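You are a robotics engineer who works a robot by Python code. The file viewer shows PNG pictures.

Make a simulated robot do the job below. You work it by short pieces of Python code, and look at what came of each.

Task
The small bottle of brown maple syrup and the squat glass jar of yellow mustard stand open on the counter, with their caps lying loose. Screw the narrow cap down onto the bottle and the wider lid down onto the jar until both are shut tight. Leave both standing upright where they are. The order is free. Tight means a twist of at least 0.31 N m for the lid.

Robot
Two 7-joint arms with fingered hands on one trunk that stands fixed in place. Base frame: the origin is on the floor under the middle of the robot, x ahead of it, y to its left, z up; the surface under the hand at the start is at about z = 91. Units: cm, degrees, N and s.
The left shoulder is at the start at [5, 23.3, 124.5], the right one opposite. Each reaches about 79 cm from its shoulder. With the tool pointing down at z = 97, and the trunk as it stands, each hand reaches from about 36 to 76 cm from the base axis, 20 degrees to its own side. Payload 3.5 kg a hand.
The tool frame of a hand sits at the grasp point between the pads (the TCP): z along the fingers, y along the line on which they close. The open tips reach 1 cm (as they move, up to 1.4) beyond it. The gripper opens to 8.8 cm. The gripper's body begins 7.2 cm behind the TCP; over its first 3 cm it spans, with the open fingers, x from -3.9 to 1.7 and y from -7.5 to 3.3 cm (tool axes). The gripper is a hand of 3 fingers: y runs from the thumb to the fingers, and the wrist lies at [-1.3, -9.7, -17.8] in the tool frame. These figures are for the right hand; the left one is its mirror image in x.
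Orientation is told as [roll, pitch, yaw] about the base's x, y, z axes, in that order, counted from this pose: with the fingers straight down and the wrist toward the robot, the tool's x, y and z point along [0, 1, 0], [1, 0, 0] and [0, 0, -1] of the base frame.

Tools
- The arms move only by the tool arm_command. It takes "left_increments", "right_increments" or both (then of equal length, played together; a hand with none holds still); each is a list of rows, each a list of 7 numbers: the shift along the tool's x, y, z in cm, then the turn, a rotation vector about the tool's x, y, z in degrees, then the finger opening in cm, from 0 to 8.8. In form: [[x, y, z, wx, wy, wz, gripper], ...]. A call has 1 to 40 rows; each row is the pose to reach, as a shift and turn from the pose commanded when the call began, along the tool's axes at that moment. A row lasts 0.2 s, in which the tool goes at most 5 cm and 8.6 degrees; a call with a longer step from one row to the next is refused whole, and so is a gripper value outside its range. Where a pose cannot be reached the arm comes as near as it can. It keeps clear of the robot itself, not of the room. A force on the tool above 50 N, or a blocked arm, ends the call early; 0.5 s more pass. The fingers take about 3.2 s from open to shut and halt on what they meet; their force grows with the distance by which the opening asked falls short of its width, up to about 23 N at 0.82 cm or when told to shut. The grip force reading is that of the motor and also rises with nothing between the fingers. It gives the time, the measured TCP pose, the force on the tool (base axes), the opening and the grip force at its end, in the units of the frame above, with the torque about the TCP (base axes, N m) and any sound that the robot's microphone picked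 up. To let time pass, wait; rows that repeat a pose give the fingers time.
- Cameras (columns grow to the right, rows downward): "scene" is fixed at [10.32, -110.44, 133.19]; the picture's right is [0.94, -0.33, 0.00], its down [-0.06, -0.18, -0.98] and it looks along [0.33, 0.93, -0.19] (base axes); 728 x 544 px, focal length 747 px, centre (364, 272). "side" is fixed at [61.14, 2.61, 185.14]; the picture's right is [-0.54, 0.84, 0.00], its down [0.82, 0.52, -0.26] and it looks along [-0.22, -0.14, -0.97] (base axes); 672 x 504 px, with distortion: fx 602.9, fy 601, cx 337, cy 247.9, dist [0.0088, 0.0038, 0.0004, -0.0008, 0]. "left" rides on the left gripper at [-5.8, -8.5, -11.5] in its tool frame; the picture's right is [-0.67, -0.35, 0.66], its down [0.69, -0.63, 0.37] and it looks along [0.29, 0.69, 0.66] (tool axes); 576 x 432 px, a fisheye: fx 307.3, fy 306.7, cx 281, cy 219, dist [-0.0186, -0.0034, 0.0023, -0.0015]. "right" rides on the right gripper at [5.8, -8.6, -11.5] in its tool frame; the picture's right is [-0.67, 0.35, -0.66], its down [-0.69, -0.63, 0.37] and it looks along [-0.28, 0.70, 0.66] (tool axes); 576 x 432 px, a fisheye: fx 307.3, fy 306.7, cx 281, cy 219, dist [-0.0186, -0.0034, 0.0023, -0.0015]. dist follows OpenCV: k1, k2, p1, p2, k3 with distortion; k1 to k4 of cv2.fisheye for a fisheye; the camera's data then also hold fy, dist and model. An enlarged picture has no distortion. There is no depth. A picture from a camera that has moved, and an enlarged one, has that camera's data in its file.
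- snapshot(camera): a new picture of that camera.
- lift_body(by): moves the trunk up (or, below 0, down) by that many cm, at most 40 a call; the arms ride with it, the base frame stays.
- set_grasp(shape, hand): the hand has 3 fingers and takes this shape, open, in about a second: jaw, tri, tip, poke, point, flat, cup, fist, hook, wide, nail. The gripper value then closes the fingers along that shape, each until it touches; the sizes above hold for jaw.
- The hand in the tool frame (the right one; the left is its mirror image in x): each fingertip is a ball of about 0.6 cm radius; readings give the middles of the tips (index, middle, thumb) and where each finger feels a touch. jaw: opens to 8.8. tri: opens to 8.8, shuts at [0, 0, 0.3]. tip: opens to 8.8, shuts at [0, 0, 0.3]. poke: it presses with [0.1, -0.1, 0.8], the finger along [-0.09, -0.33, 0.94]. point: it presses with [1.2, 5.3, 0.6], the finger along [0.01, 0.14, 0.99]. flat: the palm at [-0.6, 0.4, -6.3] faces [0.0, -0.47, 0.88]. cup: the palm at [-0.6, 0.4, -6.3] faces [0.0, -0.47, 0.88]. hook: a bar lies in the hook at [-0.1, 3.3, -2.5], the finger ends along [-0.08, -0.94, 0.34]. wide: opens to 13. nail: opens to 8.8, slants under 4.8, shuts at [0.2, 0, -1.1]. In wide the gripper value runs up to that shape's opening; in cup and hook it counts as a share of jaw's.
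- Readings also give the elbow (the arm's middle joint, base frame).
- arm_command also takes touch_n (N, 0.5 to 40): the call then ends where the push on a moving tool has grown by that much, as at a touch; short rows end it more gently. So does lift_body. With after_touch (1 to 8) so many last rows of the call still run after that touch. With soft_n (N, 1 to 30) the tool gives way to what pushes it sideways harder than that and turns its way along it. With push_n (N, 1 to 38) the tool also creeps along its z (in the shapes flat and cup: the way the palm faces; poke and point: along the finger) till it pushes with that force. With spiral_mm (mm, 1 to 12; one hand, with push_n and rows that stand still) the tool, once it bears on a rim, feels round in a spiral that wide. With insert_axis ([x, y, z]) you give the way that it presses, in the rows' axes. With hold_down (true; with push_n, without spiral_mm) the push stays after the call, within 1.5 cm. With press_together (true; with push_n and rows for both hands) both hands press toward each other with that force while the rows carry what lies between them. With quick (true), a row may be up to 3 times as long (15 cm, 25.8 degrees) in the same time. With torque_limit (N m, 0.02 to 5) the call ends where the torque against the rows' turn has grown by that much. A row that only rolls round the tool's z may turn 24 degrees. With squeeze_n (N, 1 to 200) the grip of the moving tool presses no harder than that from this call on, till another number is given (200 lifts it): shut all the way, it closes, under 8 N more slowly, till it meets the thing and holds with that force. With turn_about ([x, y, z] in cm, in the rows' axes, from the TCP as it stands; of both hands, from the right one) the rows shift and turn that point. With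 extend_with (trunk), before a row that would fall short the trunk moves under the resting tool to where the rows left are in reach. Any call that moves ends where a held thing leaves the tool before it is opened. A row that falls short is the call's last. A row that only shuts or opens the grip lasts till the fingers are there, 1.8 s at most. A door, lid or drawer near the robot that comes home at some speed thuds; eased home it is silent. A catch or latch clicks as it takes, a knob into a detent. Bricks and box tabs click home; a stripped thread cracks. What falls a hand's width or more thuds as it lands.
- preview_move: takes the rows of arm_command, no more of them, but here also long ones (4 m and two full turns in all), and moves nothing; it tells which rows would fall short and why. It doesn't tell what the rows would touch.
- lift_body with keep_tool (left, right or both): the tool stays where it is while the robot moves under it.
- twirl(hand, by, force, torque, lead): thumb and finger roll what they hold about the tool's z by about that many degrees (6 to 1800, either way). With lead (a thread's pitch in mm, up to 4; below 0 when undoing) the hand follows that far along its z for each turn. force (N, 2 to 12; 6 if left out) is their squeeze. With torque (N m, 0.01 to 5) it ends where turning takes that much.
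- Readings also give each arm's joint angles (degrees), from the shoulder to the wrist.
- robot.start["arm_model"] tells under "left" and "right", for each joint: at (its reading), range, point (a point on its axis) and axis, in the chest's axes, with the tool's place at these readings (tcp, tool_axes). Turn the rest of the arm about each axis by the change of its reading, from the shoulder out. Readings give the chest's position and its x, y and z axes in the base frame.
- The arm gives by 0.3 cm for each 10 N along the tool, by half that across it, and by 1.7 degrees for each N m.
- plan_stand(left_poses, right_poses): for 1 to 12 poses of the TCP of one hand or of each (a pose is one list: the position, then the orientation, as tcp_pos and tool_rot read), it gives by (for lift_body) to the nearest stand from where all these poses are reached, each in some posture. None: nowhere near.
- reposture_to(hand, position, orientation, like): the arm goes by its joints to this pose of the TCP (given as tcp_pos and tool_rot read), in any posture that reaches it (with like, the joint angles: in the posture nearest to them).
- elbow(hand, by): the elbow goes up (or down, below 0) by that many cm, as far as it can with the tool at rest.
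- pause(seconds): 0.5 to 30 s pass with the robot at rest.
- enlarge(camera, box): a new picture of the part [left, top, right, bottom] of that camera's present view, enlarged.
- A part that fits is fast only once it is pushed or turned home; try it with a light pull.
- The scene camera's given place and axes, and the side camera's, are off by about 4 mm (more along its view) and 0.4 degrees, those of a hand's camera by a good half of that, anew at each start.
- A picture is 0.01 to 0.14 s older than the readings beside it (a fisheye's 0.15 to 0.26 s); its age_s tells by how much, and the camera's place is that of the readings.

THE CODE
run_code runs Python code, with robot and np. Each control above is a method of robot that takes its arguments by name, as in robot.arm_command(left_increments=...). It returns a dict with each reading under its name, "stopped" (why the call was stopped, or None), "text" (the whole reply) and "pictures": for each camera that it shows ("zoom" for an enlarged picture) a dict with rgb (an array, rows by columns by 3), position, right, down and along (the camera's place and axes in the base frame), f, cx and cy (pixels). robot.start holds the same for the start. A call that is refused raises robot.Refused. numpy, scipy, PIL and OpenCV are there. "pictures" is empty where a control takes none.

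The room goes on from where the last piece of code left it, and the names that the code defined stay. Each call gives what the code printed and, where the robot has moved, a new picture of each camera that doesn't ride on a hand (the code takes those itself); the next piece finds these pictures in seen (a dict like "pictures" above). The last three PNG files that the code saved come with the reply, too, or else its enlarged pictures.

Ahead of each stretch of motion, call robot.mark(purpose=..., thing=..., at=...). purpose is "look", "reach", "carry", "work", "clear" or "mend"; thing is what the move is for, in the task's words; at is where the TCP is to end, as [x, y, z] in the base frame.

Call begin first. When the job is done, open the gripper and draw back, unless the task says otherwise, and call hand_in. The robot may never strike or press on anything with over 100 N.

Request:
begin()

```text
The code runs in /workdir/runs/start0.
time_s: 0.0
left_tcp_pos: [51.82, 9.4, 129.75]
left_tool_rot: [-0.1, 0.1, 0.0]
left_ft_force: [1.1, 0.8, 0.1]
left_ft_torque: [0.0, -0.02, -0.02]
left_gripper_width: 8.76
left_grip_force: 0.0
left_shape: jaw
left_fingertips: [[-0.44, 4.86, 0.23], [0.9, 4.99, 0.37], [-0.03, -4.93, 0.16]]
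left_joint angles: [108.9, 51.5, -61.0, 91.0, 118.0, -116.6, 101.2]
left_elbow: [30.29, 34.7, 136.87]
right_tcp_pos: [41.61, -29.88, 130.13]
right_tool_rot: [0.0, 0.0, 0.2]
right_ft_force: [-0.2, -0.1, -0.1]
right_ft_torque: [0.02, -0.02, 0.01]
right_gripper_width: 8.74
right_grip_force: 0.1
right_shape: jaw
right_fingertips: [[0.56, 4.88, 0.22], [-0.85, 5.01, 0.37], [-0.02, -5.01, 0.06]]
right_joint angles: [85.3, 89.9, -35.1, 114.3, 132.7, -118.2, 87.4]
right_elbow: [16.55, -50.18, 132.68]
trunk travel left (down, up): [-29.8, 15.6]
chest position: [-0.63, -0.12, 122.37]
chest axes: [[0.9976, 0.0001, -0.0686], [0.0, 1.0, 0.0008], [0.0686, -0.0008, 0.9976]]
at 0 s; pictures: scene, side
```

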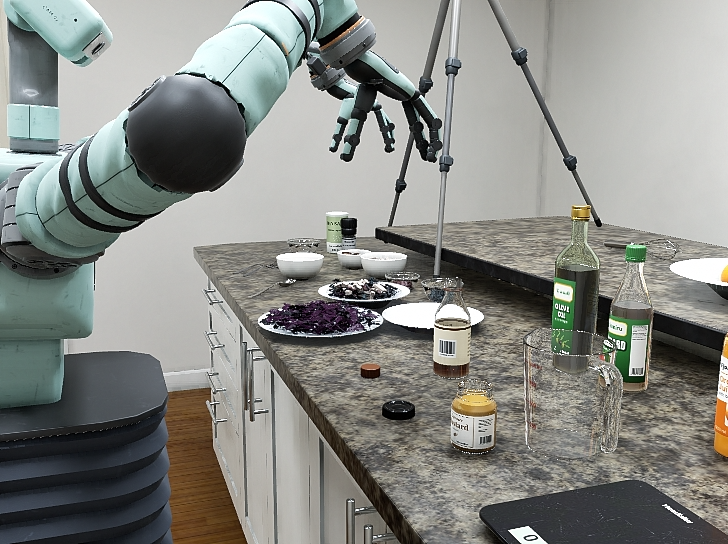

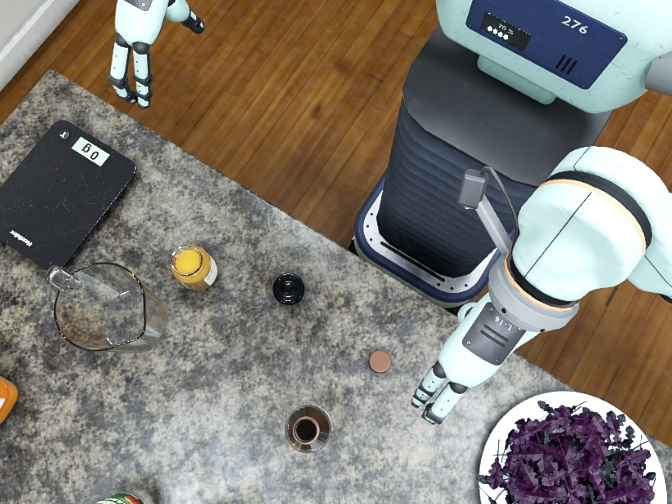

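```python
import json, cv2
from PIL import Image
print(robot.start.keys())
print(json.dumps(robot.start["arm_model"],default=str))
for k,v in robot.start['pictures'].items():
    print(k,{a:(b if a!='rgb' else b.shape) for a,b in v.items()})
Z={}
def zoom(name,cam,box):
    r=robot.enlarge(camera=cam,box=box)
    p=r['pictures']['zoom']; Z[name]=p
    Image.fromarray(p['rgb']).save(name+'.png')
    print(name,{a:(b if a!='rgb' else b.shape) for a,b in p.items()})
    return p
zoom('sc_jar','scene',[370,360,520,470])
zoom('sc_bot','scene',[340,270,500,390])
zoom('si_jar','side',[160,220,320,340])
```

```text
dict_keys(['stopped', 'text', 'time_s', 'left_tcp_pos', 'left_tool_rot', 'left_ft_force', 'left_ft_torque', 'left_gripper_width', 'left_grip_force', 'left_shape', 'left_fingertips', 'left_joint angles', 'left_elbow', 'right_tcp_pos', 'right_tool_rot', 'right_ft_force', 'right_ft_torque', 'right_gripper_width', 'right_grip_force', 'right_shape', 'right_fingertips', 'right_joint angles', 'right_elbow', 'trunk travel left (down, up)', 'chest position', 'chest axes', 'pictures', 'arm_model'])
{"left": {"at": [108.89, 51.5, -61.01, 90.99, 117.96, -116.6, 101.18], "range": [[-66.0, 170.0], [-23.0, 147.0], [-147.0, 147.0], [2.0, 144.0], [-164.0, 164.0], [-164.0, 164.0], [-172.0, 172.0]], "point": [[3.68, 17.4, 0.09], [5.56, 23.36, 2.61], [12.61, 27.52, 6.44], [29.96, 34.69, 16.46], [34.92, 27.92, 21.1], [40.66, 10.81, 28.31], [44.27, 10.8, 24.16]], "axis": [[0.0007, -0.9556, -0.2947], [-0.326, -0.2788, 0.9033], [-0.7804, -0.4599, -0.4237], [0.5437, -0.1646, -0.8229], [-0.2951, 0.8804, -0.3711], [-0.9693, 0.1671, -0.1805], [-0.6564, 0.0008, 0.7544]], "slides": [false, false, false, false, false, false, false], "tcp": [51.57, 9.52, 11.25], "tool_axes": [[-0.0006, 1.0, -0.0016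], [0.9975, 0.0007, 0.0702], [0.0702, -0.0015, -0.9975]]}, "right": {"at": [85.27, 89.88, -35.12, 114.32, 132.72, -118.17, 87.43], "range": [[-66.0, 170.0], [-23.0, 147.0], [-147.0, 147.0], [2.0, 144.0], [-164.0, 164.0], [-164.0, 164.0], [-172.0, 172.0]], "point": [[3.68, -17.2, 0.12], [5.66, -23.4, 1.87], [8.34, -31.7, 4.23], [16.34, -49.95, 11.69], [21.85, -45.17, 17.93], [30.34, -30.88, 28.0], [33.95, -30.88, 23.85]], "axis": [[-0.0008, -0.9551, 0.2963], [-0.0801, -0.2953, -0.9521], [0.2958, -0.9191, 0.2602], [-0.7325, -0.0434, 0.6794], [0.4369, 0.7353, 0.5181], [0.981, -0.0369, 0.1906], [0.6564, 0.0003, -0.7544]], "slides": [false, false, false, false, false, false, false], "tcp": [41.25, -29.61, 10.94], "tool_axes": [[-0.0017, 1.0, -0.0012], [0.9975, 0.0018, 0.0703], [0.0703, -0.001, -0.9975]]}}
scene {'position': array([  10.32, -110.44,  133.19]), 'right': array([ 0.9435, -0.3314,  0.    ]), 'down': array([-0.064 , -0.1822, -0.9812]), 'along': array([ 0.3252,  0.9257, -0.1931]), 'f': 747.3, 'cx': 364.0, 'cy': 272.0, 'age_s': 0.027, 'rgb': (544, 728, 3)}
right {'position': array([ 33.1 , -23.96, 141.59]), 'right': array([ 0.3506, -0.6701,  0.6542]), 'down': array([-0.6283, -0.6863, -0.3663]), 'along': array([ 0.6945, -0.2826, -0.6616]), 'f': 307.3, 'cx': 281.0, 'cy': 219.0, 'fy': 306.7, 'dist': array([-0.0186, -0.0034,  0.0023, -0.0015]), 'model': 'fisheye', 'age_s': 0.217, 'rgb': (432, 576, 3)}
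left {'position': array([ 43.25,   3.61, 141.21]), 'right': array([-0.3491, -0.6702, -0.6549]), 'down': array([-0.6305,  0.6849, -0.365 ]), 'along': array([ 0.6933,  0.2856, -0.6617]), 'f': 307.3, 'cx': 281.0, 'cy': 219.0, 'fy': 306.7, 'dist': array([-0.0186, -0.0034,  0.0023, -0.0015]), 'model': 'fisheye', 'age_s': 0.22, 'rgb': (432, 576, 3)}
side {'position': array([ 61.14,   2.61, 185.14]), 'right': array([-0.5361,  0.8441,  0.    ]), 'down': array([ 0.8156,  0.518 , -0.2576]), 'along': array([-0.2174, -0.1381, -0.9663]), 'f': 602.9, 'cx': 337.0, 'cy': 247.9, 'fy': 601.0, 'dist': array([ 0.0088,  0.0038,  0.0004, -0.0008,  0.    ]), 'model': 'radial', 'age_s': 0.041, 'rgb': (504, 672, 3)}
sc_jar {'position': array([  10.32, -110.44,  133.19]), 'right': array([ 0.9435, -0.3314,  0.    ]), 'down': array([-0.064 , -0.1822, -0.9812]), 'along': array([ 0.3252,  0.9257, -0.1931]), 'f': 3627.0, 'cx': -29.1, 'cy': -422.0, 'age_s': 0.027, 'rgb': (544, 728, 3)}
sc_bot {'position': array([  10.32, -110.44,  133.19]), 'right': array([ 0.9435, -0.3314,  0.    ]), 'down': array([-0.064 , -0.1822, -0.9812]), 'along': array([ 0.3252,  0.9257, -0.1931]), 'f': 3387.8, 'cx': 110.1, 'cy': 9.1, 'age_s': 0.027, 'rgb': (544, 728, 3)}
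si_jar {'position': array([ 61.14,   2.61, 185.14]), 'right': array([-0.5361,  0.8441,  0.    ]), 'down': array([ 0.8156,  0.518 , -0.2576]), 'along': array([-0.2174, -0.1381, -0.9663]), 'f': 2533.5, 'cx': 742.9, 'cy': 117.3, 'age_s': 0.041, 'rgb': (506, 672, 3)}
at 0 s; pictures: sc_jar.png, sc_bot.png, si_jar.png
```

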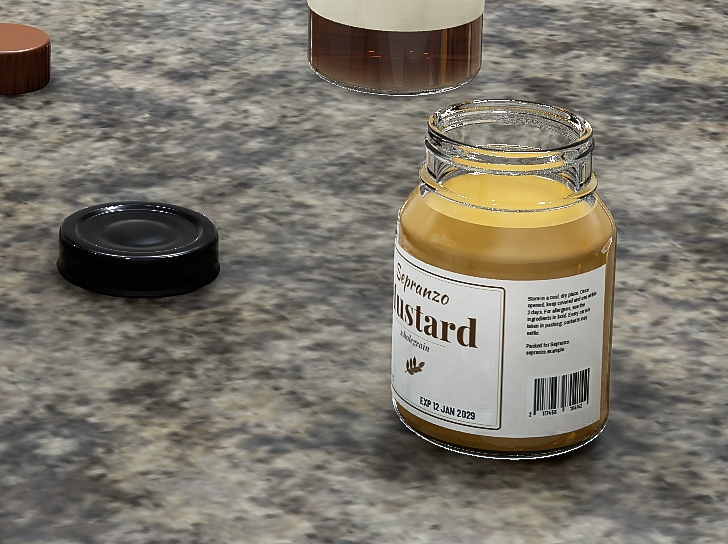

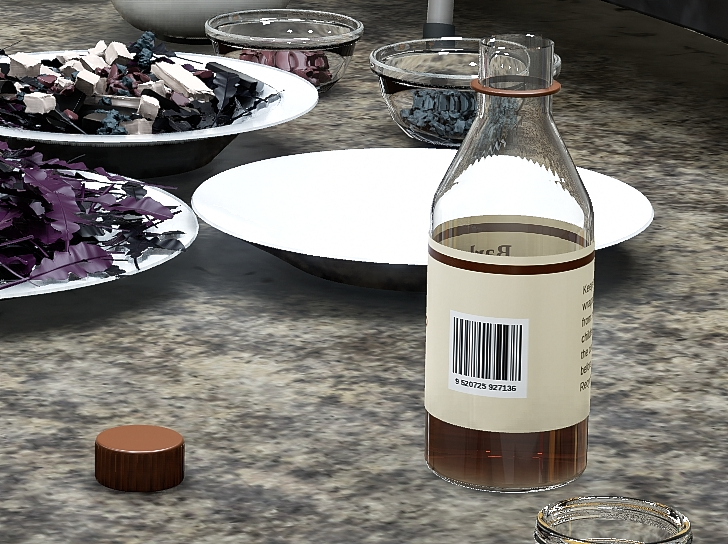

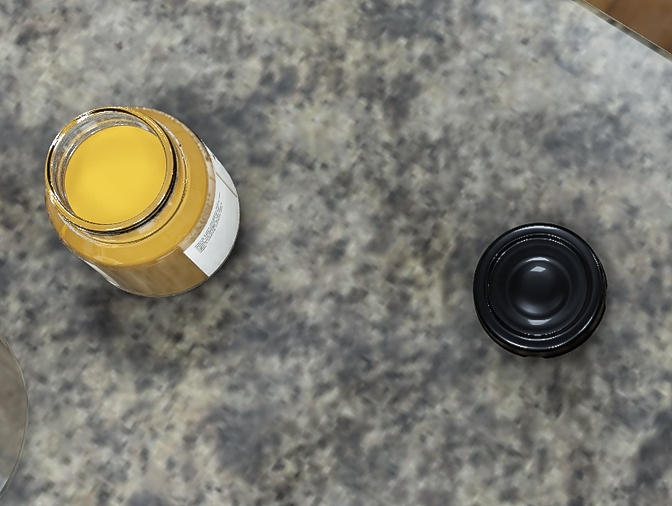

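```python
zoom('si_bot','side',[265,340,425,460])
for c in ['left','right']:
    Image.fromarray(robot.start['pictures'][c]['rgb']).resize((1152,864),Image.LANCZOS).save(c+'.png')
```

```text
si_bot {'position': array([ 61.14,   2.61, 185.14]), 'right': array([-0.5361,  0.8441,  0.    ]), 'down': array([ 0.8156,  0.518 , -0.2576]), 'along': array([-0.2174, -0.1381, -0.9663]), 'f': 2532.8, 'cx': 302.1, 'cy': -387.4, 'age_s': 0.041, 'rgb': (506, 672, 3)}
at 0 s; pictures: si_bot.png, left.png, right.png
```

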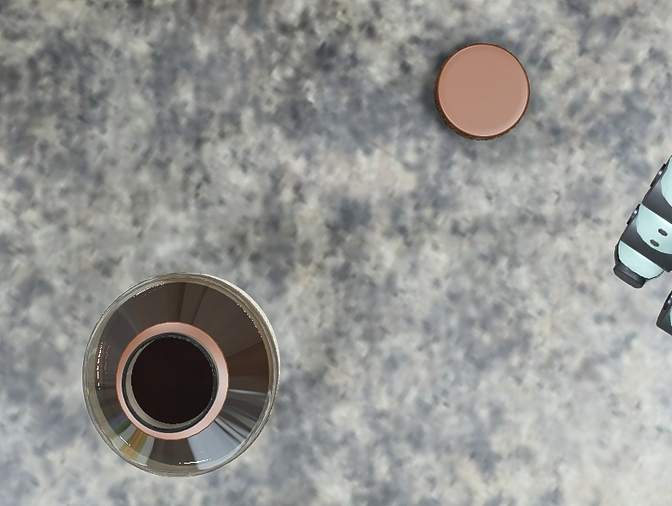

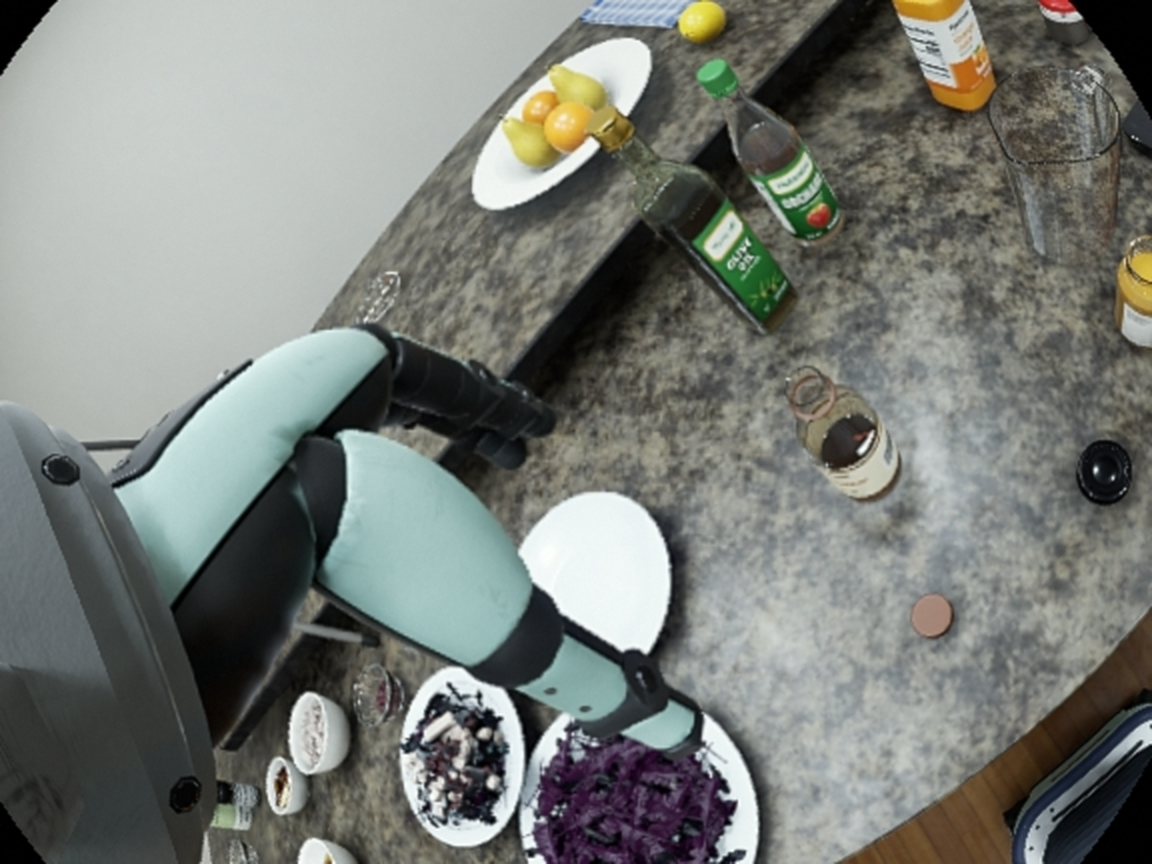

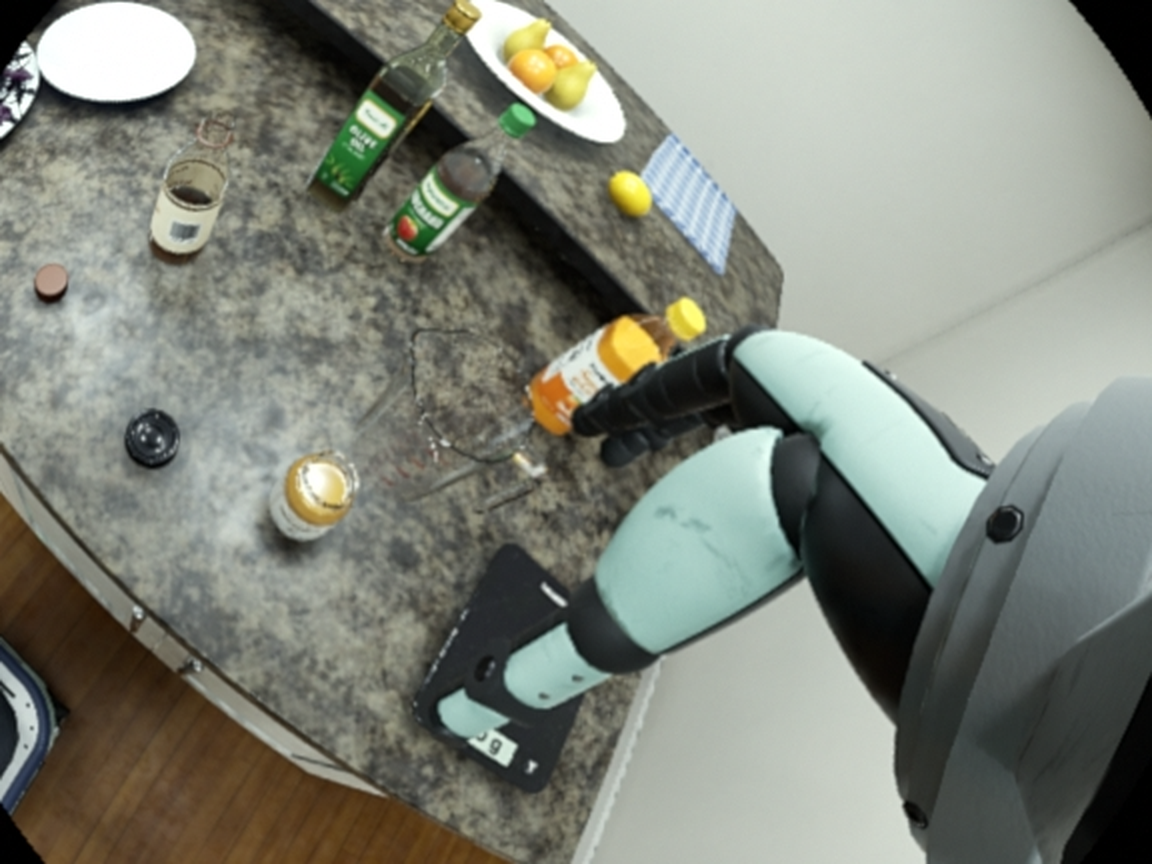

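```python
np.set_printoptions(precision=2,suppress=True,linewidth=150)
def ray(p,u,v):
    fx=p['f']; fy=p.get('fy',fx)
    K=np.array([[fx,0,p['cx']],[0,fy,p['cy']],[0,0,1.]])
    pt=np.array([[[u,v]]],float)
    m=p.get('model')
    if m=='fisheye': x,y=cv2.fisheye.undistortPoints(pt,K,np.array(p['dist']))[0,0]
    elif m=='radial': x,y=cv2.undistortPoints(pt,K,np.array(p['dist']))[0,0]
    else: x,y=(u-p['cx'])/fx,(v-p['cy'])/fy
    d=x*np.array(p['right'])+y*np.array(p['down'])+np.array(p['along'])
    return np.array(p['position'],float),d/np.linalg.norm(d)
def proj(p,X):
    X=np.atleast_2d(X).astype(float)-p['position']
    c=np.stack([X@p['right'],X@p['down'],X@p['along']],1)
    fx=p['f']; fy=p.get('fy',fx)
    K=np.array([[fx,0,p['cx']],[0,fy,p['cy']],[0,0,1.]])
    m=p.get('model')
    if m=='fisheye': return cv2.fisheye.projectPoints(c[None],np.zeros(3),np.zeros(3),K,np.array(p['dist']))[0][0]
    if m=='radial': return cv2.projectPoints(c,np.zeros(3),np.zeros(3),K,np.array(p['dist']))[0][:,0]
    return np.stack([fx*c[:,0]/c[:,2]+p['cx'],fy*c[:,1]/c[:,2]+p['cy']],1)
def tri(*rs):
    A=np.zeros((3,3));b=np.zeros(3)
    for o,d in rs:
        M=np.eye(3)-np.outer(d,d);A+=M;b+=M@o
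    X=np.linalg.solve(A,b)
    return X,[round(float(np.linalg.norm(np.cross(X-o,d))),2) for o,d in rs]
def onz(r,z):
    o,d=r;return o+d*(z-o[2])/d[2]
S=robot.start['pictures']
print('cap top',tri(ray(Z['sc_bot'],140,438),ray(Z['si_bot'],484,89.5),ray(S['left'],931/2,615/2),ray(S['right'],51/2,279/2)))
print('cap top',tri(ray(Z['sc_bot'],140,438),ray(Z['si_bot'],484,89.5)))
print('lid top',tri(ray(Z['sc_jar'],138,229),ray(Z['si_jar'],538,286),ray(S['left'],1106/2,471/2),ray(S['right'],152/2,435/2)))
print('lid top',tri(ray(Z['sc_jar'],138,229),ray(Z['si_jar'],538,286)))
print('jar mouth',tri(ray(Z['sc_jar'],511,126),ray(Z['si_jar'],111,168)))
print('bot mouth',tri(ray(Z['sc_bot'],517,41),ray(Z['si_bot'],170,383)))
print('bot ring',tri(ray(Z['sc_bot'],516,85),ray(Z['si_bot'],172,380),ray(S['left'],812/2,396/2),ray(S['right'],216/2,133/2)))
print('bot ring',tri(ray(Z['sc_bot'],516,85),ray(Z['si_bot'],172,380)))
print('jug rim',tri(ray(S['scene'],570,341),ray(S['side'],101,306)))
for n,(u,v) in dict(e1=(52,70),e2=(350,250),e3=(450,310),sc1=(65,120),sc2=(136,165),sc3=(55,270),pl=(480,470),pl2=(560,392)).items():
    print(n,onz(ray(S['side'],u,v),91))
for n,(u,v) in dict(oil=(575,370),vin=(625,390),oj=(725,460),pl_l=(382,314),pl_r=(485,317),pl_f=(430,329),cab_f=(320,336),cab_r=(383,320)).items():
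    print(n,onz(ray(S['scene'],u,v),91),onz(ray(S['scene'],u,v),93))
```

```text
cap top (array([52.08,  4.69, 92.63]), [0.12, 0.37, 0.52, 0.56])
cap top (array([51.84,  4.43, 92.68]), [0.03, 0.03])
lid top (array([ 50.02, -13.24,  92.36]), [0.15, 0.4, 0.49, 0.51])
lid top (array([ 49.8 , -13.57,  92.43]), [0.06, 0.06])
jar mouth (array([ 55.16, -27.12,  99.68]), [0.06, 0.06])
bot mouth (array([ 65.45,   0.8 , 107.73]), [0.03, 0.03])
bot ring (array([ 65.72,   1.  , 106.13]), [0.23, 0.35, 0.52, 0.56])
bot ring (array([ 65.44,   0.77, 106.07]), [0.04, 0.04])
jug rim (array([ 66.76, -30.89, 105.59]), [0.05, 0.05])
e1 [ 39.39 -70.17  91.  ]
e2 [39.13 -8.88 91.  ]
e3 [38.99  9.59 91.  ]
sc1 [ 45.7 -62.2  91. ]
sc2 [ 45.83 -46.98  91.  ]
sc3 [ 67.16 -46.86  91.  ]
pl [57.27 25.05 91.  ]
pl2 [40.97 29.88 91.  ]
oil [86.79 -4.47 91.  ] [83.16 -9.49 93.  ]
vin [ 88.46 -15.74  91.  ] [ 84.76 -20.23  93.  ]
oj [ 83.67 -41.41  91.  ] [ 80.19 -44.69  93.  ]
pl_l [68.84 43.79 91.  ] [66.07 36.48 93.  ]
pl_r [89.64 33.62 91.  ] [85.88 26.79 93.  ]
pl_f [73.88 28.52 91.  ] [70.87 21.94 93.  ]
cab_f [50.54 31.08 91.  ] [48.63 24.37 93.  ]
cab_r [67.16 38.73 91.  ] [64.47 31.66 93.  ]
at 0 s; pictures: none, as the robot has not moved
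```

```python
from scipy.spatial.transform import Rotation as Rot, Slerp
from scipy.optimize import least_squares
R0=np.array([[0,1,0],[1,0,0],[0,0,-1.]]).T
def R_of(rpy): return Rot.from_euler('xyz',rpy,degrees=True).as_matrix()@R0
def rpy_of(R): return Rot.from_matrix(R@R0.T).as_euler('xyz',degrees=True)
def Rz(a): return Rot.from_euler('z',a,degrees=True).as_matrix()
for hand,P in [('right',[55.4,-26.9,100]),('right',[65.7,1,108]),('left',[65.7,1,108])]:
    out=[]
    for yaw in range(-180,180,20):
        r=robot.plan_stand(**{hand+'_poses':[P+[0,0,yaw]]})
        out.append((yaw,r.get('by')))
    print(hand,P,out)
print(r)
```

```text
right [55.4, -26.9, 100] [(-180, -20.0), (-160, -20.0), (-140, -20.0), (-120, -10.0), (-100, -20.0), (-80, -10.0), (-60, 0.0), (-40, 0.0), (-20, 0.0), (0, 0.0), (20, 0.0), (40, 0.0), (60, -10.0), (80, -20.0), (100, -20.0), (120, -20.0), (140, -20.0), (160, -20.0)]
right [65.7, 1, 108] [(-180, None), (-160, None), (-140, None), (-120, None), (-100, None), (-80, None), (-60, None), (-40, None), (-20, None), (0, -10.0), (20, -10.0), (40, -10.0), (60, None), (80, None), (100, None), (120, None), (140, None), (160, None)]
left [65.7, 1, 108] [(-180, None), (-160, None), (-140, None), (-120, None), (-100, None), (-80, None), (-60, None), (-40, -10.0), (-20, -10.0), (0, -10.0), (20, -10.0), (40, None), (60, None), (80, None), (100, None), (120, None), (140, None), (160, None)]
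{'stopped': None, 'text': 'by: None', 'by': None, 'pictures': {}}
at 0 s; pictures: scene, side
```

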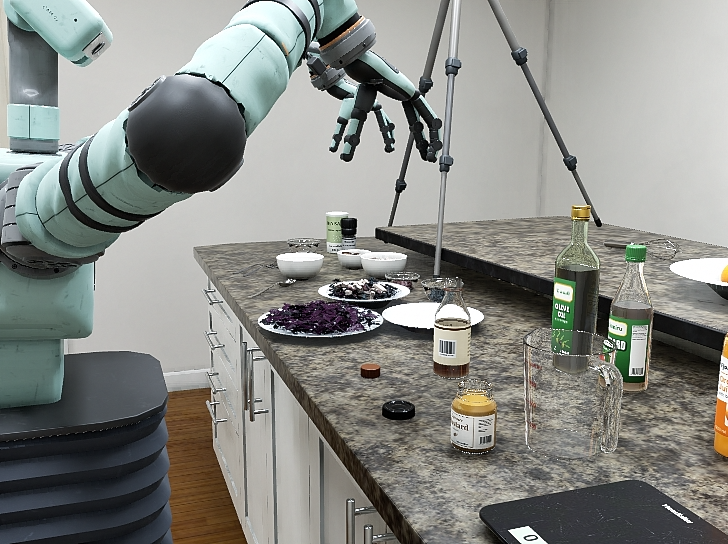

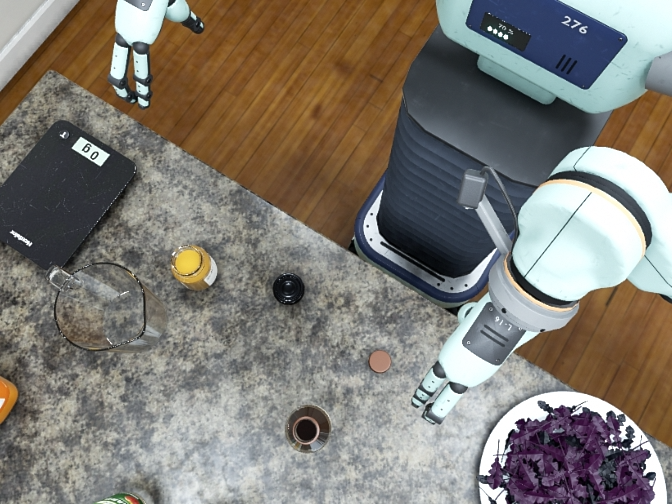

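```python
import time
t=time.time()
for z in [108,100,85]:
    print(z,[(x,robot.plan_stand(right_poses=[[x,-22,z,0,0,0]])['by']) for x in range(68,88,1)])
print(time.time()-t)
AM=robot.start['arm_model']
def fk(hand,q,chest=None,full=False):
    m=AM[hand]; R=np.eye(3); t=np.zeros(3); pts=[]
    for i in range(7):
        a=np.array(m['axis'][i]);a/=np.linalg.norm(a);p=np.array(m['point'][i])
        pts.append(R@p+t)
        Ri=Rot.from_rotvec(a*np.radians(q[i]-m['at'][i])).as_matrix()
        t=t+R@(p-Ri@p); R=R@Ri
    P=R@np.array(m['tcp'])+t; Rt=R@np.array(m['tool_axes']).T
    if chest is None: chest=CH
    c,A=chest
    if full: return c+A@P,A@Rt,[c+A@p for p in pts]
    return c+A@P,A@Rt
CH=(np.array(robot.start['chest position']),np.array(robot.start['chest axes']).T)
for h in ['left','right']:
    P,R,pts=fk(h,robot.start[h+'_joint angles'],full=True);print(P,rpy_of(R),pts)
```

```text
108 [(68, -10.0), (69, -10.0), (70, -10.0), (71, -10.0), (72, -10.0), (73, None), (74, None), (75, None), (76, None), (77, None), (78, None), (79, None), (80, None), (81, None), (82, None), (83, None), (84, None), (85, None), (86, None), (87, None)]
100 [(68, -20.0), (69, -20.0), (70, -20.0), (71, -20.0), (72, -20.0), (73, -20.0), (74, -20.0), (75, -20.0), (76, -20.0), (77, None), (78, None), (79, None), (80, None), (81, None), (82, None), (83, None), (84, None), (85, None), (86, None), (87, None)]
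85 [(68, -20.0), (69, -20.0), (70, -20.0), (71, -20.0), (72, -20.0), (73, -20.0), (74, -20.0), (75, -20.0), (76, -20.0), (77, -20.0), (78, -20.0), (79, None), (80, None), (81, None), (82, None), (83, None), (84, None), (85, None), (86, None), (87, None)]
6.580921649932861
[ 51.57   9.38 130.07] [-0.07 -0.07  0.03] [array([  3.05,  17.28, 122.22]), array([  5.1 ,  23.24, 124.61]), array([ 12.39,  27.4 , 127.95]), array([ 30.39,  34.56, 136.77]), array([ 35.65,  27.78, 141.05]), array([ 41.86,  10.67, 147.84]), array([ 45.18,  10.66, 143.45])]
[ 41.27 -29.76 130.47] [-0.05 -0.16  0.09] [array([  3.05, -17.32, 122.22]), array([  5.14, -23.52, 123.83]), array([  7.98, -31.82, 126.  ]), array([ 16.46, -50.08, 132.88]), array([ 22.38, -45.31, 138.74]), array([ 31.54, -31.03, 148.23]), array([ 34.86, -31.03, 143.84])]
at 0 s; pictures: scene, side
```

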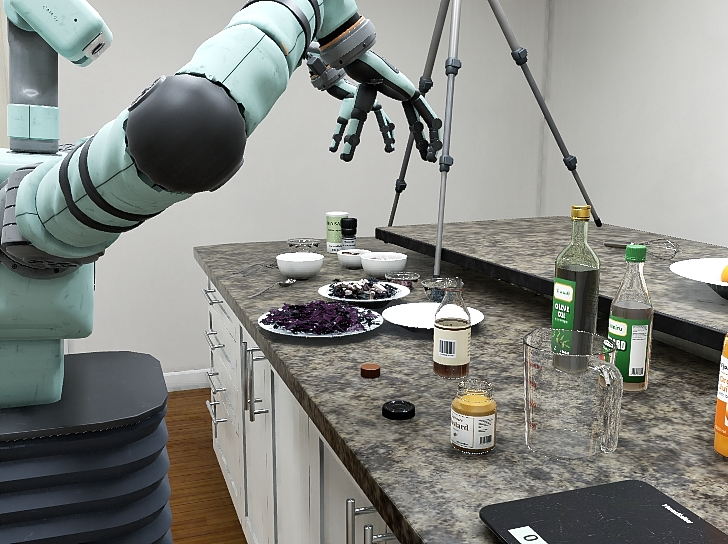

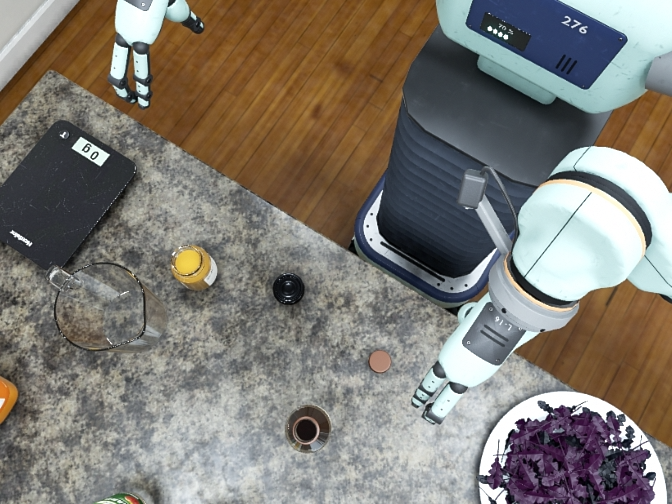

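```python
LAST=dict(robot.start)
CMD={h:(np.array(LAST[h+'_tcp_pos'],float),R_of(LAST[h+'_tool_rot'])) for h in ['left','right']}
def rows_from(hand,poses,base=None):
    P0,Rb=base if base is not None else CMD[hand]
    out=[]
    for P,R,g in poses:
        out.append([*map(float,Rb.T@(np.array(P)-P0)),*map(float,Rot.from_matrix(Rb.T@R).as_rotvec(degrees=True)),float(g)])
    return out
def prev(**kw):
    r=robot.preview_move(**{h+'_increments':rows_from(h,p) for h,p in kw.items()})
    print(r['text']);return r
r=prev(right=[([x,-22,108],R0,8) for x in range(64,78)])
print(r.keys())
r=prev(left=[([65.7,1,108],Rz(a)@R0,8) for a in range(-20,90,10)])
r=prev(left=[([65.7,1,108],Rz(a)@R0,8) for a in range(-20,-120,-10)])
r=prev(right=[([55.4,-26.9,100],Rz(a)@R0,8) for a in range(0,180,10)])
r=prev(right=[([55.4,-26.9,100],Rz(a)@R0,8) for a in range(0,-180,-10)])
```

```text
right hand would fall short: row 12, 13, 14 (row 12: the arm is stretched; short by 1.1 cm and 0.0 degrees; the last pose is in reach with the trunk moved by -20.0 cm; with extend_with the robot looks for a place from which the rows are in reach)
right fingertips at the last pose, as now bent (base frame): [[81.7, -21.4, 107.9], [81.8, -22.8, 107.8], [71.8, -21.9, 108.0]]
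dict_keys(['stopped', 'text', 'right hand would fall short', 'right fingertips at the last pose, as now bent (base frame)', 'pictures'])
left hand would fall short: row 8, 9, 10, 11 (row 8: the arm is stretched; short by 0.2 cm and 10.0 degrees; no clear posture reaches the last pose from here; with extend_with the robot looks for a place from which the rows are in reach)
left fingertips at the last pose, as now bent (base frame): [[67.0, 5.8, 108.0], [65.6, 6.1, 107.9], [64.8, -3.9, 108.0]]
left hand would fall short: row 6, 7, 8, 9, 10 (row 6: the arm is stretched; short by 0.2 cm and 5.0 degrees; no clear posture reaches the last pose from here; with extend_with the robot looks for a place from which the rows are in reach)
left fingertips at the last pose, as now bent (base frame): [[63.5, -3.4, 107.9], [64.8, -4.0, 107.8], [67.3, 5.7, 108.1]]
right hand would fall short: row 16, 17, 18 (row 16: the arm is stretched; short by 0.2 cm and 10.0 degrees; the last pose is in reach with the trunk moved by -5.0 cm; with extend_with the robot looks for a place from which the rows are in reach)
right fingertips at the last pose, as now bent (base frame): [[50.3, -26.4, 99.9], [50.4, -25.0, 99.8], [60.1, -27.6, 100.0]]
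right hand would fall short: row 16, 17, 18 (row 16: joint 7 at its end (1 is at the shoulder); short by 0.2 cm and 7.0 degrees; the last pose is in reach with the trunk moved by -5.0 cm; with extend_with the robot looks for a place from which the rows are in reach)
right fingertips at the last pose, as now bent (base frame): [[50.5, -28.1, 99.9], [50.1, -26.7, 99.8], [60.1, -25.9, 100.0]]
at 0 s; pictures: scene, side
```

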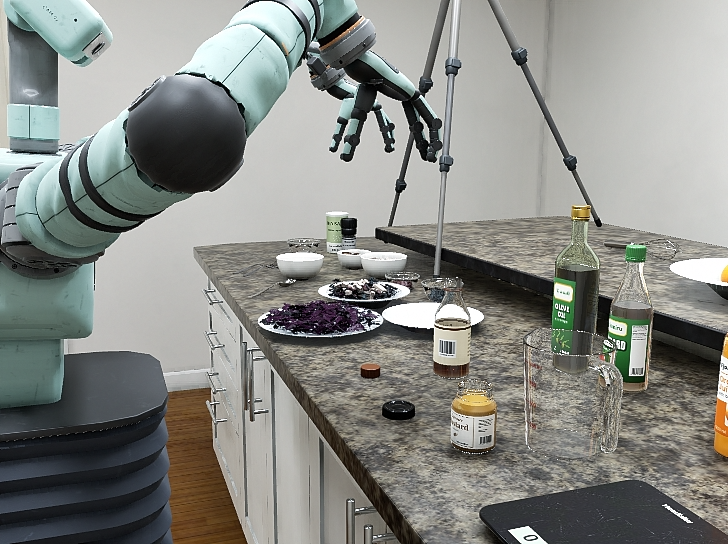

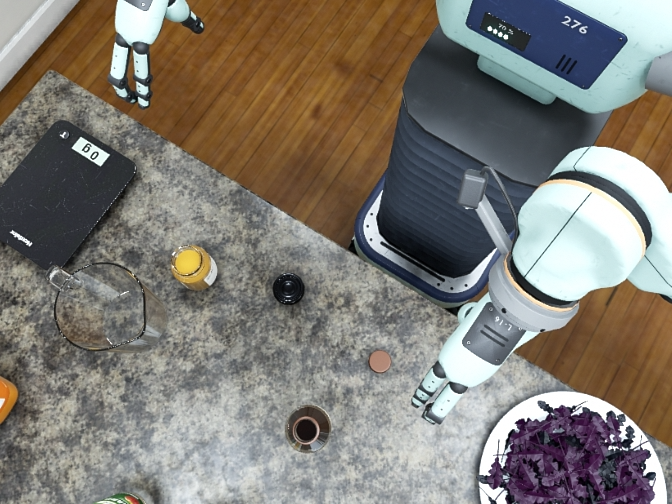

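```python
def tips(r,h):
    return np.array(r[h+'_tcp_pos'])+np.array(r[h+'_fingertips'])@R_of(r[h+'_tool_rot']).T
def draw(p,pts=(),circles=(),balls=(),name=None,scale=1):
    im=np.ascontiguousarray(p['rgb']).copy()
    if scale!=1: im=cv2.resize(im,None,fx=scale,fy=scale,interpolation=cv2.INTER_CUBIC)
    for X in pts:
        u,v=proj(p,X)[0]*scale; cv2.drawMarker(im,(int(round(u)),int(round(v))),(255,0,0),cv2.MARKER_CROSS,8,1)
    for X,r in balls:
        u,v=proj(p,X)[0]*scale; rr=p['f']*r/((X-p['position'])@p['along'])*scale
        cv2.circle(im,(int(round(u*16)),int(round(v*16))),int(rr*16),(255,0,0),1,cv2.LINE_AA,4)
    for X,r in circles:
        a=np.linspace(0,2*np.pi,48,endpoint=False)
        for u,v in proj(p,np.array(X)+r*np.stack([np.cos(a),np.sin(a),0*a],1))*scale:
            cv2.circle(im,(int(round(u*16)),int(round(v*16))),14,(0,255,0),-1,cv2.LINE_AA,4)
    if name: Image.fromarray(im).save(name+'.png')
    return im
def zoom(name,cam,box,save=True):
    r=robot.enlarge(camera=cam,box=[int(round(b)) for b in box])
    p=r['pictures']['zoom']; Z[name]=p; p['cam']=cam
    if save: Image.fromarray(p['rgb']).save(name+'.png')
    return p
B=[(x,0.6) for h in ['left','right'] for x in tips(LAST,h)]
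draw(zoom('t1','scene',[320,95,460,200],0),balls=B,name='t1')
draw(zoom('t2','side',[95,10,215,110],0),balls=B,name='t2')
draw(zoom('t3','side',[380,355,490,437],0),balls=B,name='t3');
```

```text
at 0 s; pictures: t1.png, t2.png, t3.png
```

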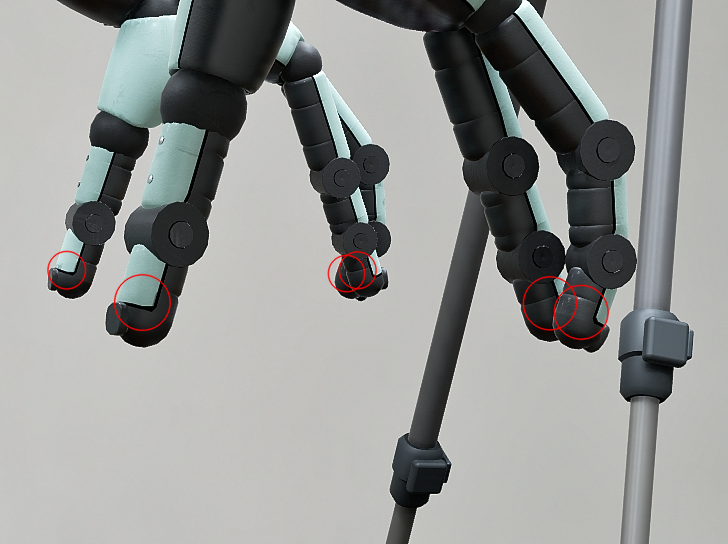

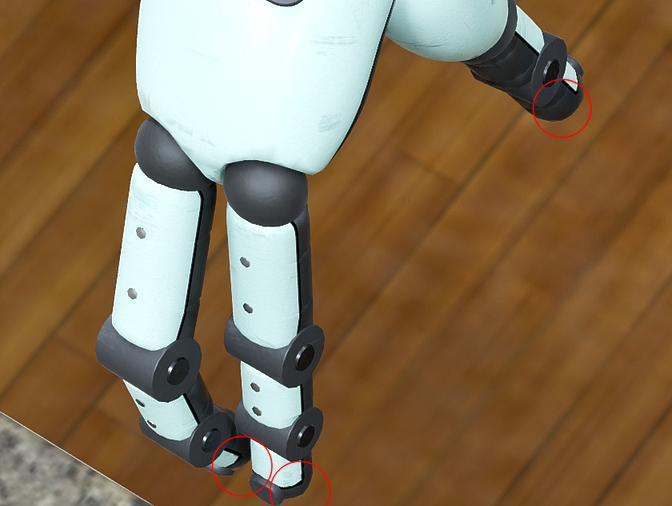

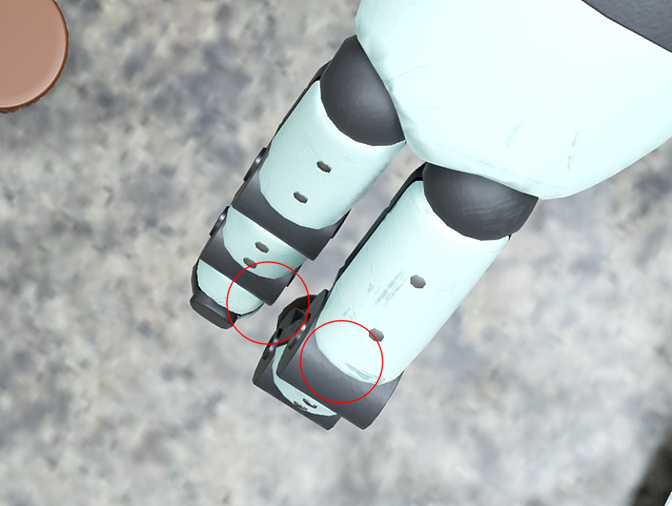

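```python
for c in S: S[c]['cam']=c
CAL={c:np.zeros(6) for c in ['scene','side','left','right']}
def cor(p,cal=None):
    d=(cal or CAL)[p['cam']]
    A=np.array([p['right'],p['down'],p['along']]).T
    U,_,Vt=np.linalg.svd(A);A=U@Vt
    q=dict(p);q['position']=np.array(p['position'])+A@d[:3]
    A2=A@Rot.from_rotvec(d[3:],degrees=True).as_matrix()
    q['right'],q['down'],q['along']=A2.T
    return q
def rect(p,z=91,x=(39,90),y=(-62,30),res=0.1):
    xs=np.arange(x[0],x[1],res);ys=np.arange(y[0],y[1],res)
    X,Y=np.meshgrid(xs,ys,indexing='ij')
    W=np.stack([X.ravel(),Y.ravel(),0*X.ravel()+z],1)
    uv=proj(p,W).astype(np.float32)
    uv[(W-p['position'])@p['along']<1]=-10
    uv=uv.reshape(*X.shape,2)
    return cv2.remap(p['rgb'],uv[...,0],uv[...,1],cv2.INTER_CUBIC),xs,ys
def hp(im):
    g=cv2.cvtColor(im,cv2.COLOR_RGB2GRAY).astype(np.float32)
    return cv2.GaussianBlur(g,(0,0),1.5)-cv2.GaussianBlur(g,(0,0),10)
def matches(pa,pb,z=91,thr=0.75,w=25,s=22,step=35):
    qa,qb=cor(pa),cor(pb)
    a,xs,ys=rect(qa,z);b,_,_=rect(qb,z);ga,gb=hp(a),hp(b);out=[]
    for i in range(w+s,len(xs)-w-s,step):
        for j in range(w+s,len(ys)-w-s,step):
            if (a[i-w:i+w+1,j-w:j+w+1].sum(2)==0).any() or (b[i-w-8:i+w+9,j-w-8:j+w+9].sum(2)==0).any(): continue
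            m=cv2.matchTemplate(gb[i-w-s:i+w+s+1,j-w-s:j+w+s+1],ga[i-w:i+w+1,j-w:j+w+1],cv2.TM_CCOEFF_NORMED)
            k,l=np.unravel_index(m.argmax(),m.shape)
            if m[k,l]<thr or k in(0,2*s) or l in(0,2*s): continue
            dk=0.5*(m[k-1,l]-m[k+1,l])/(m[k-1,l]-2*m[k,l]+m[k+1,l]);dl=0.5*(m[k,l-1]-m[k,l+1])/(m[k,l-1]-2*m[k,l]+m[k,l+1])
            A=np.array([xs[i],ys[j],z]);Bq=A+0.1*np.array([k+dk-s,l+dl-s,0])
            out.append((proj(qa,A)[0],proj(qb,Bq)[0],Bq-A))
    return out
MT=[]
for a,b,thr in [('side','left',.75),('side','right',.75),('left','right',.75),('side','scene',.65),('right','scene',.65)]:
    m=matches(S[a],S[b],thr=thr);print(a,b,len(m),np.median([x[2] for x in m],0) if m else None)
    if m: MT.append((S[a],S[b],np.array([x[0] for x in m]),np.array([x[1] for x in m])))
def norm_pts(p,uv):
    fx=p['f']; fy=p.get('fy',fx);K=np.array([[fx,0,p['cx']],[0,fy,p['cy']],[0,0,1.]])
    pt=np.array(uv,float).reshape(-1,1,2);m=p.get('model')
    if m=='fisheye': n=cv2.fisheye.undistortPoints(pt,K,np.array(p['dist']))[:,0]
    elif m=='radial': n=cv2.undistortPoints(pt,K,np.array(p['dist']))[:,0]
    else: n=(pt[:,0]-[p['cx'],p['cy']])/[fx,fy]
    return n
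def planepts(q,uv,z):
    n=norm_pts(q,uv);d=n[:,:1]*q['right']+n[:,1:]*q['down']+q['along']
    return q['position']+d*((z-q['position'][2])/d[:,2:])
TL,TR=tips(LAST,'left'),tips(LAST,'right')
KN=[(Z['t1'],(141,321),TR[2]),(Z['t1'],(545,314),TR[0]),(Z['t1'],(579,323),TR[1]),(Z['t1'],(71,280),TL[2]),(Z['t1'],(353,280),TL[0]),
    (Z['t2'],(556,96),TR[2]),(Z['t2'],(279,478),TR[0]),(Z['t2'],(225,447),TR[1]),(Z['t3'],(232,288),TL[0])]
FREE={'cap':[(Z['sc_bot'],140,438),(Z['si_bot'],484,89.5),(S['left'],465.3,307.3),(S['right'],25.3,139.3)],
 'lid':[(Z['sc_jar'],138,229),(Z['si_jar'],538,286),(S['left'],552.8,235.3),(S['right'],75.8,217.3)],
 'ring':[(Z['sc_bot'],516,85),(Z['si_bot'],172,380),(S['left'],405.8,197.8),(S['right'],107.8,66.3)],
 'jar':[(Z['sc_jar'],511,126),(Z['si_jar'],111,168)],'bot':[(Z['sc_bot'],517,41),(Z['si_bot'],170,383)]}
for n in ['sc_bot','sc_jar']: Z[n]['cam']='scene'
for n in ['si_bot','si_jar']: Z[n]['cam']='side'
cams=['scene','side','left','right']
def bundle():
    global ZT
    def f(v):
        cal={c:v[6*i:6*i+6] for i,c in enumerate(cams)};z=v[24];r=[[(z-91)/0.5]]
        for c in cams: r.append(cal[c]/(np.array([.4,.4,.8,.4,.4,.4])*(1 if c in('scene','side') else .5)))
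        for pa,pb,ua,ub in MT:
            sg=0.25 if 'scene' in(pa['cam'],pb['cam']) else 0.07
            r.append(((planepts(cor(pa,cal),ua,z)-planepts(cor(pb,cal),ub,z))[:,:2]/sg).ravel())
        for p,uv,X in KN:
            o,d=ray(cor(p,cal),*uv);r.append(np.cross(X-o,d)/0.12)
        for n,obs in FREE.items():
            rs=[ray(cor(p,cal),u,w) for p,u,w in obs];X,_=tri(*rs)
            for o,d in rs: r.append(np.cross(X-o,d)/0.08)
        return np.concatenate(r)
    s=least_squares(f,np.r_[np.concatenate([CAL[c] for c in cams]),91.],loss='soft_l1')
    for i,c in enumerate(cams): CAL[c]=s.x[6*i:6*i+6];print(c,CAL[c])
    ZT=s.x[24];print('z',ZT,'rms',np.sqrt(np.mean(s.fun**2)))
    for n,obs in FREE.items(): print(n,tri(*[ray(cor(p),u,w) for p,u,w in obs]))
bundle()
```

```text
side left 91 [0.3  0.86 0.  ]
side right 89 [0.73 0.48 0.  ]
left right 83 [ 0.37 -0.46  0.  ]
side scene 83 [0.07 0.71 0.  ]
right scene 83 [-0.71  0.28  0.  ]
scene [ 0.15 -0.23 -0.07  0.05 -0.08 -0.23]
side [ 0.05  0.19  0.33 -0.06  0.15 -0.1 ]
left [ 0.38 -0.28 -0.14 -0.02  0.04  0.02]
right [-0.06  0.07 -0.72 -0.02 -0.   -0.2 ]
z 91.45728409213358 rms 2.1624002933659847
cap (array([51.91,  4.71, 92.9 ]), [0.09, 0.1, 0.05, 0.06])
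lid (array([ 49.89, -13.14,  92.61]), [0.09, 0.04, 0.16, 0.05])
ring (array([ 65.5 ,   1.05, 106.43]), [0.03, 0.08, 0.06, 0.12])
jar (array([ 55.34, -26.61,  99.86]), [0.07, 0.07])
bot (array([ 65.49,   1.13, 108.07]), [0.04, 0.04])
at 0 s; pictures: none, as the robot has not moved
```

```python
ims=[]
for pa,pb,ua,ub in MT[:3]:
    im,xs,ys=rect(cor(pb),ZT);im=im.copy()
    A=planepts(cor(pa),ua,ZT);Bq=planepts(cor(pb),ub,ZT)
    e=Bq-A;print(pa['cam'],pb['cam'],np.median(np.abs(e),0),np.percentile(np.abs(e),90,axis=0))
    for a,d in zip(A,e):
        p0=(int((a[1]-ys[0])*10),int((a[0]-xs[0])*10));p1=(int(p0[0]+d[1]*100),int(p0[1]+d[0]*100))
        cv2.circle(im,p0,2,(0,255,0),-1);cv2.line(im,p0,p1,(255,0,0),2)
    ims.append(im)
Image.fromarray(np.vstack(ims)).save('res.png')
```

```text
side left [0.02 0.01 0.  ] [0.07 0.05 0.  ]
side right [0.02 0.02 0.  ] [0.06 0.08 0.  ]
left right [0.02 0.02 0.  ] [0.19 0.8  0.  ]
at 0 s; pictures: res.png
```

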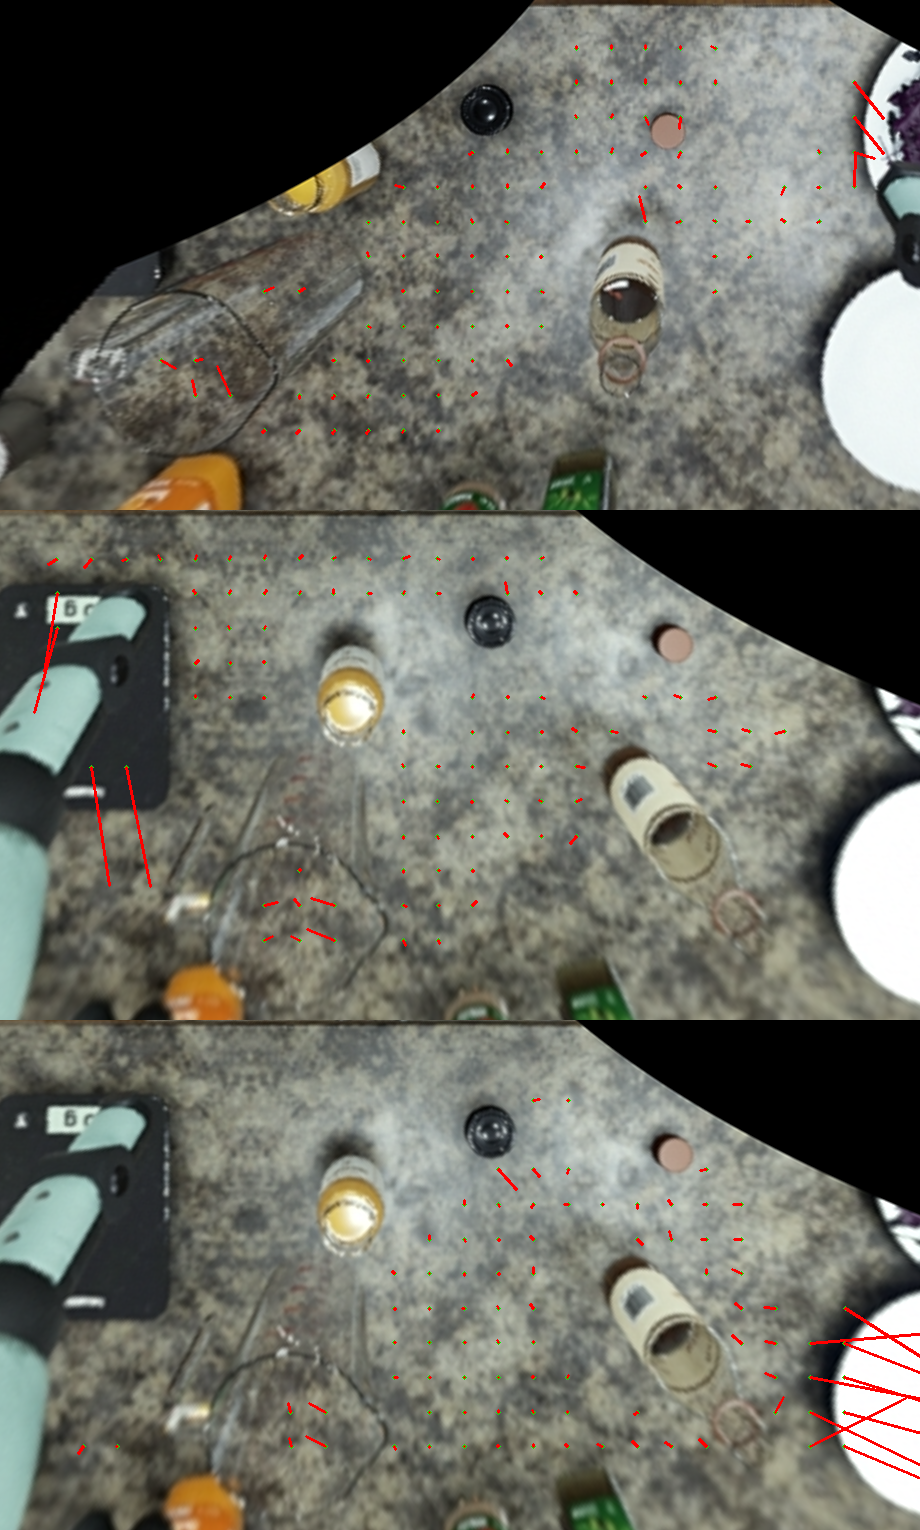

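```python
def prune():
    for i,(pa,pb,ua,ub) in enumerate(MT):
        e=np.linalg.norm(planepts(cor(pa),ua,ZT)-planepts(cor(pb),ub,ZT),axis=1)
        k=e<(0.35 if 'scene' in(pa['cam'],pb['cam']) else 0.13);MT[i]=(pa,pb,ua[k],ub[k])
prune();bundle()
for n,(u,v) in dict(a=(101,263),b=(145,300),c=(55,310),d=(107,350),e=(130,272),f=(75,272),h=(52,272)).items(): print(n,onz(ray(cor(S['side']),u,v),105.8))
X={n:tri(*[ray(cor(p),u,w) for p,u,w in obs])[0] for n,obs in FREE.items()}
def at(P,z): return np.array([P[0],P[1],z])
C=[(X['cap'],1.68),(at(X['cap'],ZT),1.68),(X['lid'],2.42),(at(X['lid'],ZT),2.42),(X['jar'],2.2),(at(X['jar'],ZT+.4),3.05),(at(X['jar'],97),3.05),(X['bot'],1.38),(at(X['bot'],ZT+.4),3.15),(at(X['bot'],101),3.15)]
draw(cor(Z['sc_jar']),circles=C,name='o1');draw(cor(Z['sc_bot']),circles=C,name='o2');
Image.fromarray(np.hstack([draw(cor(Z['si_jar']),circles=C),draw(cor(Z['si_bot']),circles=C)])).save('o3.png')
```

```text
scene [ 0.08 -0.09 -0.58  0.07 -0.05 -0.23]
side [ 0.12  0.38 -0.06  0.    0.17 -0.05]
left [ 0.13 -0.22 -0.07 -0.03  0.15  0.07]
right [ 0.07  0.16 -0.78  0.01 -0.12 -0.11]
z 91.22534849275854 rms 0.38663619583180026
cap (array([51.97,  4.9 , 92.68]), [0.09, 0.09, 0.04, 0.05])
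lid (array([ 49.93, -13.07,  92.38]), [0.09, 0.04, 0.15, 0.04])
ring (array([ 65.65,   1.21, 106.29]), [0.03, 0.09, 0.05, 0.14])
jar (array([ 55.4 , -26.62,  99.67]), [0.07, 0.07])
bot (array([ 65.64,   1.29, 107.93]), [0.04, 0.04])
a [ 62.27 -33.91 105.8 ]
b [ 63.16 -25.86 105.8 ]
c [ 70.56 -35.03 105.8 ]
d [ 71.05 -26.02 105.8 ]
e [ 61.18 -29.86 105.8 ]
f [ 65.12 -36.06 105.8 ]
h [ 66.76 -38.65 105.8 ]
at 0 s; pictures: o1.png, o2.png, o3.png
```

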